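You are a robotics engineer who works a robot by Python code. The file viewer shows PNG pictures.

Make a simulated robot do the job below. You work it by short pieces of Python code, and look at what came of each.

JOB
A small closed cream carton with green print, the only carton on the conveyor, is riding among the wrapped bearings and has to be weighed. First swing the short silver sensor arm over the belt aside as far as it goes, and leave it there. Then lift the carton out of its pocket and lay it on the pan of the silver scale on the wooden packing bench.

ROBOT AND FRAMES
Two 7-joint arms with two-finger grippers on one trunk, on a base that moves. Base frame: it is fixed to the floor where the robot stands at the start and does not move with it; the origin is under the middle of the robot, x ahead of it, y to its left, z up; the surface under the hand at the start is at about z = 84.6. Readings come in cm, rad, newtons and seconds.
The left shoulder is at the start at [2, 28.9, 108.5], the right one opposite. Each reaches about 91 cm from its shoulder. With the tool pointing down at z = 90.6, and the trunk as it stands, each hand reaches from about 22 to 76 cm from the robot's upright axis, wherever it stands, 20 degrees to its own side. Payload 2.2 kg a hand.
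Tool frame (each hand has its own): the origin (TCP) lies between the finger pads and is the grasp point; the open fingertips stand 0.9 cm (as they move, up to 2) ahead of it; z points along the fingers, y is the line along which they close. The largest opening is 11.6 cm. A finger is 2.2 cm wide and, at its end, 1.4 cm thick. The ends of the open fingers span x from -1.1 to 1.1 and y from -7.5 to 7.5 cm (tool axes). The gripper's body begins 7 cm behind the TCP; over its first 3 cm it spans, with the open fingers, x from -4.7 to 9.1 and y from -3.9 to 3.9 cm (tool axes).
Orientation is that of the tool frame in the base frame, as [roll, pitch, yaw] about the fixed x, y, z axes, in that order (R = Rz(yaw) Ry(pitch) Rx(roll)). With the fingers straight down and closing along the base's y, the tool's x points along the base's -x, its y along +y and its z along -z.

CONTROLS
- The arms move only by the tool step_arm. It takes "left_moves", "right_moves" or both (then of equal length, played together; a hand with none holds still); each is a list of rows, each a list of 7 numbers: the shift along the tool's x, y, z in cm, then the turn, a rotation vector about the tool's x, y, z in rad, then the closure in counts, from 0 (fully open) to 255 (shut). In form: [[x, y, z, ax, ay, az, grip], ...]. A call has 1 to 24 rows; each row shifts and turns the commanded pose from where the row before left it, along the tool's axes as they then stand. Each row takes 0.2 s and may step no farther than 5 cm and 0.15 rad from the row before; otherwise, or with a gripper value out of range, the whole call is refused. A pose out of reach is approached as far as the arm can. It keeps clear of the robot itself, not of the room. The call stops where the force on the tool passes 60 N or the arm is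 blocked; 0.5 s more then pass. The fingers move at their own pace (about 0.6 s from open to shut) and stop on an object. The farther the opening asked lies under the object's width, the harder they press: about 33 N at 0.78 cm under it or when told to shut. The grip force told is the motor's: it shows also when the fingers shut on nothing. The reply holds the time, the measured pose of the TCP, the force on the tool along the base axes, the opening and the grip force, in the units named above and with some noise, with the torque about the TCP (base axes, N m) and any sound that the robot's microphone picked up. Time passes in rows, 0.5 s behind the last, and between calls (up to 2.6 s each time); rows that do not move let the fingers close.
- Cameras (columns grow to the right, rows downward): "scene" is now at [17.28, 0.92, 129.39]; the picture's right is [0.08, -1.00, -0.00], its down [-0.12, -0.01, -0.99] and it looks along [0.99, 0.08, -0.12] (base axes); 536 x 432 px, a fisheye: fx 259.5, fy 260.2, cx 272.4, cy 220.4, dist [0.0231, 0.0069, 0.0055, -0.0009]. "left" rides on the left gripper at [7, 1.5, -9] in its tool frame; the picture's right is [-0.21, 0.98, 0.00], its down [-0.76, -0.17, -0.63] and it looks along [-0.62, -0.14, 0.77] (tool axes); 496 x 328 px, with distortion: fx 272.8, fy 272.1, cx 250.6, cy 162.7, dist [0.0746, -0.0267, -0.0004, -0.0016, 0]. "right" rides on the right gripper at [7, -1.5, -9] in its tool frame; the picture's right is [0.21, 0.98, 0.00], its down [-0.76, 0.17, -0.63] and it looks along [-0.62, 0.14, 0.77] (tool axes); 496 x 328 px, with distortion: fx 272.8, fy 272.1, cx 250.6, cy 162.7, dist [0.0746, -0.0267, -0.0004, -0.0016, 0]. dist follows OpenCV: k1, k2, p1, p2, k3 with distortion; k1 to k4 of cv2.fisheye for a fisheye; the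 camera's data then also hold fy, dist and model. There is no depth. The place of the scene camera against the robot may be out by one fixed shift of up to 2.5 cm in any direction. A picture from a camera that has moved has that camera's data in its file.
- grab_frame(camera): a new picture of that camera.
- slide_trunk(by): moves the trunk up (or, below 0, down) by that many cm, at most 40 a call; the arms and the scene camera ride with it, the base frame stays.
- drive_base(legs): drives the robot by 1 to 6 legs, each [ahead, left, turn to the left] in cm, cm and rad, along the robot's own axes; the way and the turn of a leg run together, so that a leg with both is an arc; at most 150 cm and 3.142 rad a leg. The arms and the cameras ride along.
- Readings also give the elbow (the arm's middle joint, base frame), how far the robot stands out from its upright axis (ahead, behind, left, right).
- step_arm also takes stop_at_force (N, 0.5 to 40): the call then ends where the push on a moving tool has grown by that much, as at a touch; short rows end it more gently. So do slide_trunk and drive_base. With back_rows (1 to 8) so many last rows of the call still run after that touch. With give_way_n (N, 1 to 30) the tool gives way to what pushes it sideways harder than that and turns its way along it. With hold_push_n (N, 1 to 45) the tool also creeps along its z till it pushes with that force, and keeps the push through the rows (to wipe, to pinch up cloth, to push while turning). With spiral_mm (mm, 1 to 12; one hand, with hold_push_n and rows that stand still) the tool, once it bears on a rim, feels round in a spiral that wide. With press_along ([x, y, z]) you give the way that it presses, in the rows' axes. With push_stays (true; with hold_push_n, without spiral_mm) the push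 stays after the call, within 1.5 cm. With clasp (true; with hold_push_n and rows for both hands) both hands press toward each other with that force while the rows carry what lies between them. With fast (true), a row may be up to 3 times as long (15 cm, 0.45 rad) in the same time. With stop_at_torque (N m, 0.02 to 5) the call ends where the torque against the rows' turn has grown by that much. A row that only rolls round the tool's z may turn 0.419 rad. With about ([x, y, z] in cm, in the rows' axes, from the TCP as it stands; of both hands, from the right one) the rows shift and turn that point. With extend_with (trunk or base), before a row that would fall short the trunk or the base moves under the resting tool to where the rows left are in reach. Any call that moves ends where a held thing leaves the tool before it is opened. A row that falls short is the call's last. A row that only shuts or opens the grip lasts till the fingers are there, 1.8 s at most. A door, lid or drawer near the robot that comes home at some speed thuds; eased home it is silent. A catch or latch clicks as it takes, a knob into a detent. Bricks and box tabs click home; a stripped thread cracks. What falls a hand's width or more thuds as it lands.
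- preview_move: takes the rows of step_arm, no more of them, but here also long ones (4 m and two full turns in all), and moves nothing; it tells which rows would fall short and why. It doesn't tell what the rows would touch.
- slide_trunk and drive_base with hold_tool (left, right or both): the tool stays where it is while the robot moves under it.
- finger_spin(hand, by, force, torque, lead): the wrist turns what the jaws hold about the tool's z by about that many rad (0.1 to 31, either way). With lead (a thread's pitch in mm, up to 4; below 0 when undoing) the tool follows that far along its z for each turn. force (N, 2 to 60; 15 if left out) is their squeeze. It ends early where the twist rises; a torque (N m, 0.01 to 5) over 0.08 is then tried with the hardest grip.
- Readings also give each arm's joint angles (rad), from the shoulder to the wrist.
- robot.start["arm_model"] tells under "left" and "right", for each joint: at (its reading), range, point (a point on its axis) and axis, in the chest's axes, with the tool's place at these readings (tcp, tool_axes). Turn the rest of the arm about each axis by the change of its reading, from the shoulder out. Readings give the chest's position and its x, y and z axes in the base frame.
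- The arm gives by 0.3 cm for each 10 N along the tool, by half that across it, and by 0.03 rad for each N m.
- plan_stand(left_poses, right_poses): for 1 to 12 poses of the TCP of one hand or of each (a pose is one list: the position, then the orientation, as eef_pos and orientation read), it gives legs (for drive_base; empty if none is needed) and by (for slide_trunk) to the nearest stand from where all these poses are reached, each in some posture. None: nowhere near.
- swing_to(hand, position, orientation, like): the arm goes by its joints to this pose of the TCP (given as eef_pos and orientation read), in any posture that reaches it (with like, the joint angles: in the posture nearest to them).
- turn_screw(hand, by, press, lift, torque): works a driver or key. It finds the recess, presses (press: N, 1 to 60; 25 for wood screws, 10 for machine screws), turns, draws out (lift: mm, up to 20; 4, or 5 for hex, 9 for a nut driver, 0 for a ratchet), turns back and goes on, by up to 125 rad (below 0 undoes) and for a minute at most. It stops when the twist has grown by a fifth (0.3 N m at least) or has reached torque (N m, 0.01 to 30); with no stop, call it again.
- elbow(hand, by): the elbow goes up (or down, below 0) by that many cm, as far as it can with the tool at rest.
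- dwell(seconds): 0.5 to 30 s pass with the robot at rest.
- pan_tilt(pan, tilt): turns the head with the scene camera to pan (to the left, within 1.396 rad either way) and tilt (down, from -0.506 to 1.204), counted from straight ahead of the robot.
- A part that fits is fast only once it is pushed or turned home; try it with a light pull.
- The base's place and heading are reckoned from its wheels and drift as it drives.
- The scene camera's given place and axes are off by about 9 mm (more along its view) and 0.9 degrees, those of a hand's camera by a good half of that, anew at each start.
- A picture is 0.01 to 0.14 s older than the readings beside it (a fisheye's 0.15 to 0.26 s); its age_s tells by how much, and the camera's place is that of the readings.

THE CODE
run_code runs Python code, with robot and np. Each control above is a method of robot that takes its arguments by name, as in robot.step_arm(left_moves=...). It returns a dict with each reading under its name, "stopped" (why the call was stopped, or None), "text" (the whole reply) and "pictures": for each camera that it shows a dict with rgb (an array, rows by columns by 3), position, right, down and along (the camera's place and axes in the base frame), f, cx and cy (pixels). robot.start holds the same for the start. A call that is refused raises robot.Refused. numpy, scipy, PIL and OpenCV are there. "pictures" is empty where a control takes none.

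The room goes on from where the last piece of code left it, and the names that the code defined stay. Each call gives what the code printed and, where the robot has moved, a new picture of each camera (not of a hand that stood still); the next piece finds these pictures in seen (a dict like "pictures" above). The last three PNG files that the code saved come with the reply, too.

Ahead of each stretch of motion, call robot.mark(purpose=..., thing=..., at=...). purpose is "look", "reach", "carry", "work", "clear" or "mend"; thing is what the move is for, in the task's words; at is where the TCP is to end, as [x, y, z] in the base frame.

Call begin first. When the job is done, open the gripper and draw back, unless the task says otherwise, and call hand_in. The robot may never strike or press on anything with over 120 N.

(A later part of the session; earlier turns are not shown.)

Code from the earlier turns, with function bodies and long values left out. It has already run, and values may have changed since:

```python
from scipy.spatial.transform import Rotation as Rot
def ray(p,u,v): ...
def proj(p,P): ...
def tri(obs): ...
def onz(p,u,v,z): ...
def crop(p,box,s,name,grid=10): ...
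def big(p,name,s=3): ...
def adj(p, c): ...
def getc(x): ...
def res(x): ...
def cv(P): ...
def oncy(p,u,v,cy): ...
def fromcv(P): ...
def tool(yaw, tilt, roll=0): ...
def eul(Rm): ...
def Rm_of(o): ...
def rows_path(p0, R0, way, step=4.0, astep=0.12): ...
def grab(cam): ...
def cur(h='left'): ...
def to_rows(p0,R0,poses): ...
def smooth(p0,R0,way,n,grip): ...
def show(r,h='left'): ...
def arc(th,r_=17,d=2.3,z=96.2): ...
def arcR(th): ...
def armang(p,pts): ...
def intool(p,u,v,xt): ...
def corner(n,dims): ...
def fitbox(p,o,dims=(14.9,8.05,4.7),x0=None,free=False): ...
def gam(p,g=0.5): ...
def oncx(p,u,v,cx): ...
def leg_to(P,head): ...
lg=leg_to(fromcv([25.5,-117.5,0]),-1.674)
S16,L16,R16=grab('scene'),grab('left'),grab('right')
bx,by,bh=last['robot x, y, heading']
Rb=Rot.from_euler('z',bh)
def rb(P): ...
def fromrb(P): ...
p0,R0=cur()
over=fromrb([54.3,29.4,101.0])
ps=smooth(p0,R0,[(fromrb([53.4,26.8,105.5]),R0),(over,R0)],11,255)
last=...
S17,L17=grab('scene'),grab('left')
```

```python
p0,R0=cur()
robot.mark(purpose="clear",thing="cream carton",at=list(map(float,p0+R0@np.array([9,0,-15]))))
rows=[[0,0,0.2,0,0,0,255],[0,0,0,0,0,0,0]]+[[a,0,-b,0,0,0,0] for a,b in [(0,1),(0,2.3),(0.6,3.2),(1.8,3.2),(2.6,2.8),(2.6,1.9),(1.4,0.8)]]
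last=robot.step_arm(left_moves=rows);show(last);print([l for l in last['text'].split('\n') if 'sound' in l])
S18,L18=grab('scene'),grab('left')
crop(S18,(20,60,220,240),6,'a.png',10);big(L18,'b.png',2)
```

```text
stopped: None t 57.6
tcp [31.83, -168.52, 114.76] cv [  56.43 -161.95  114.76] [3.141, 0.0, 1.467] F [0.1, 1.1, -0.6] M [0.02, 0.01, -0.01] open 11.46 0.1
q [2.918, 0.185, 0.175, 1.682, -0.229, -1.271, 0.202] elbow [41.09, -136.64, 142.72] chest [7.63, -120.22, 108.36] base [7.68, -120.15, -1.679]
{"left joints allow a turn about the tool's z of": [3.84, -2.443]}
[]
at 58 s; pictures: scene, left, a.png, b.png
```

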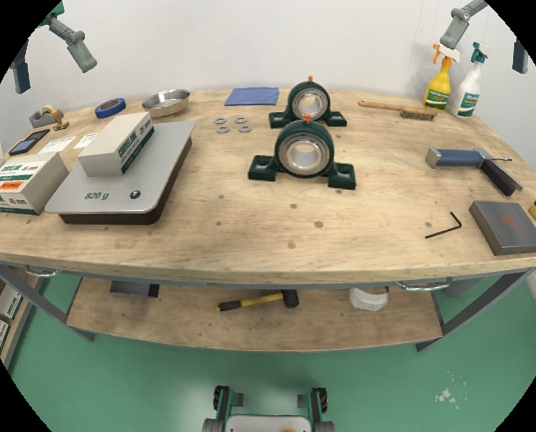

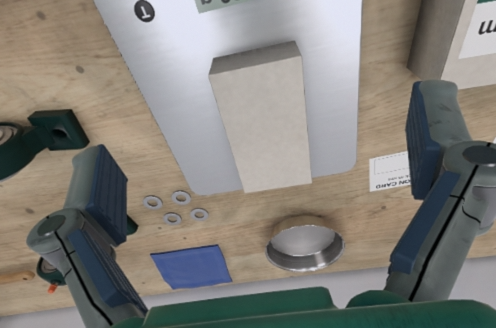

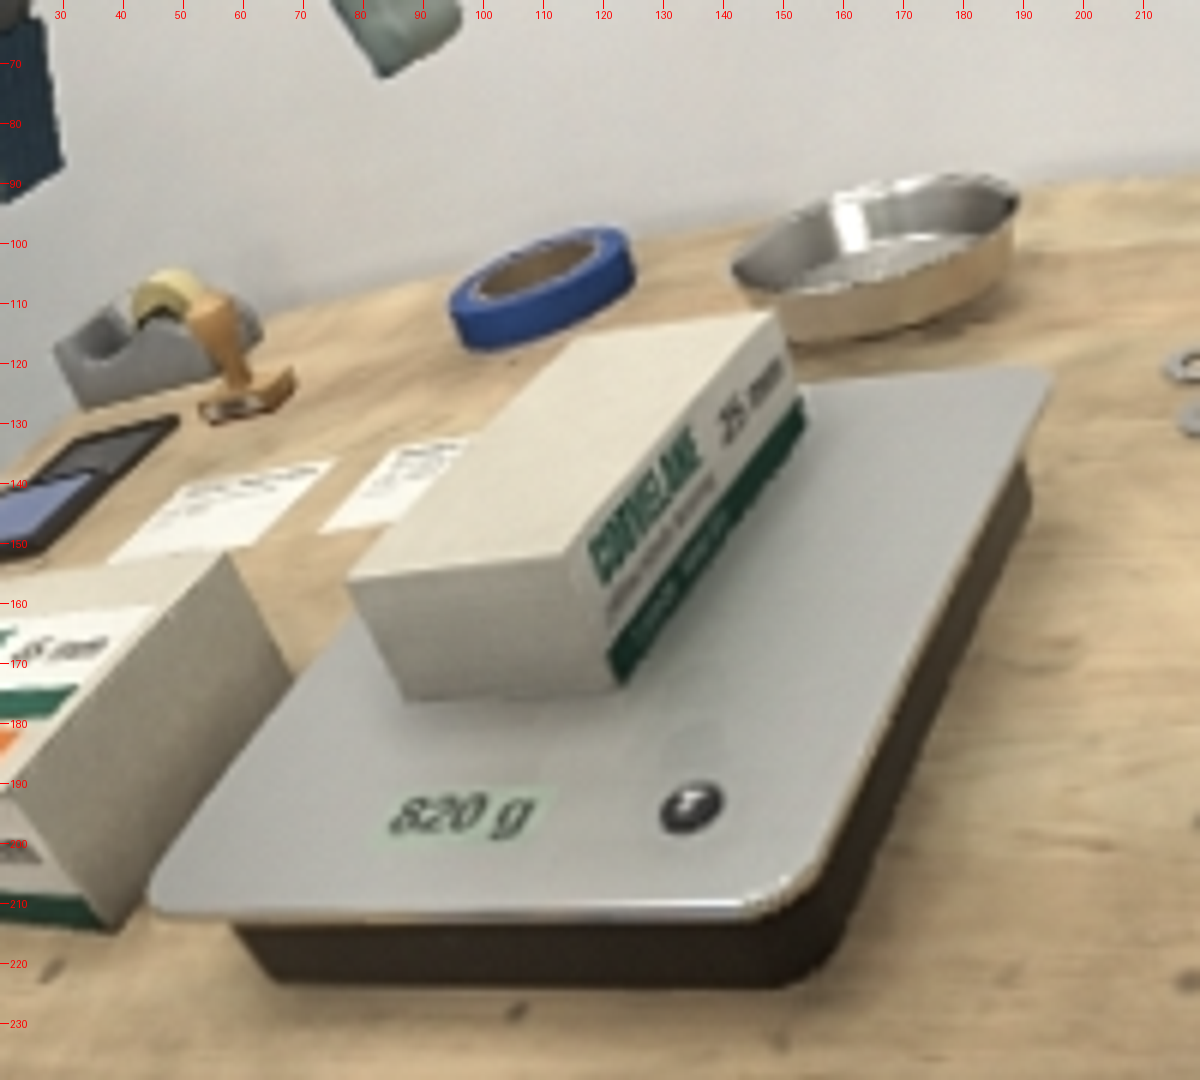

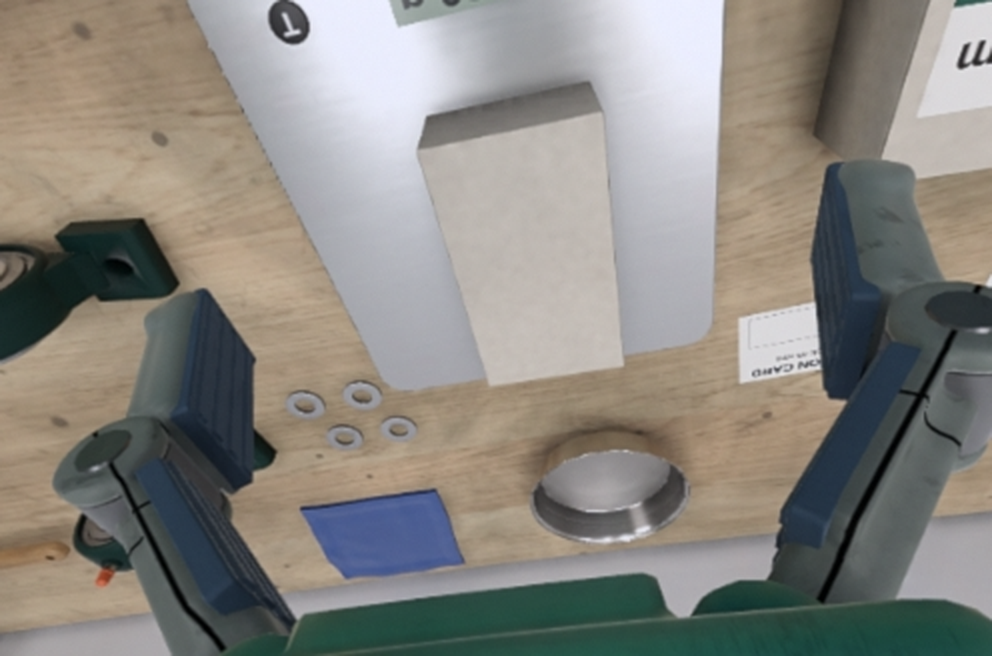

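Request:
hand_in()

```text
Handed in.
```

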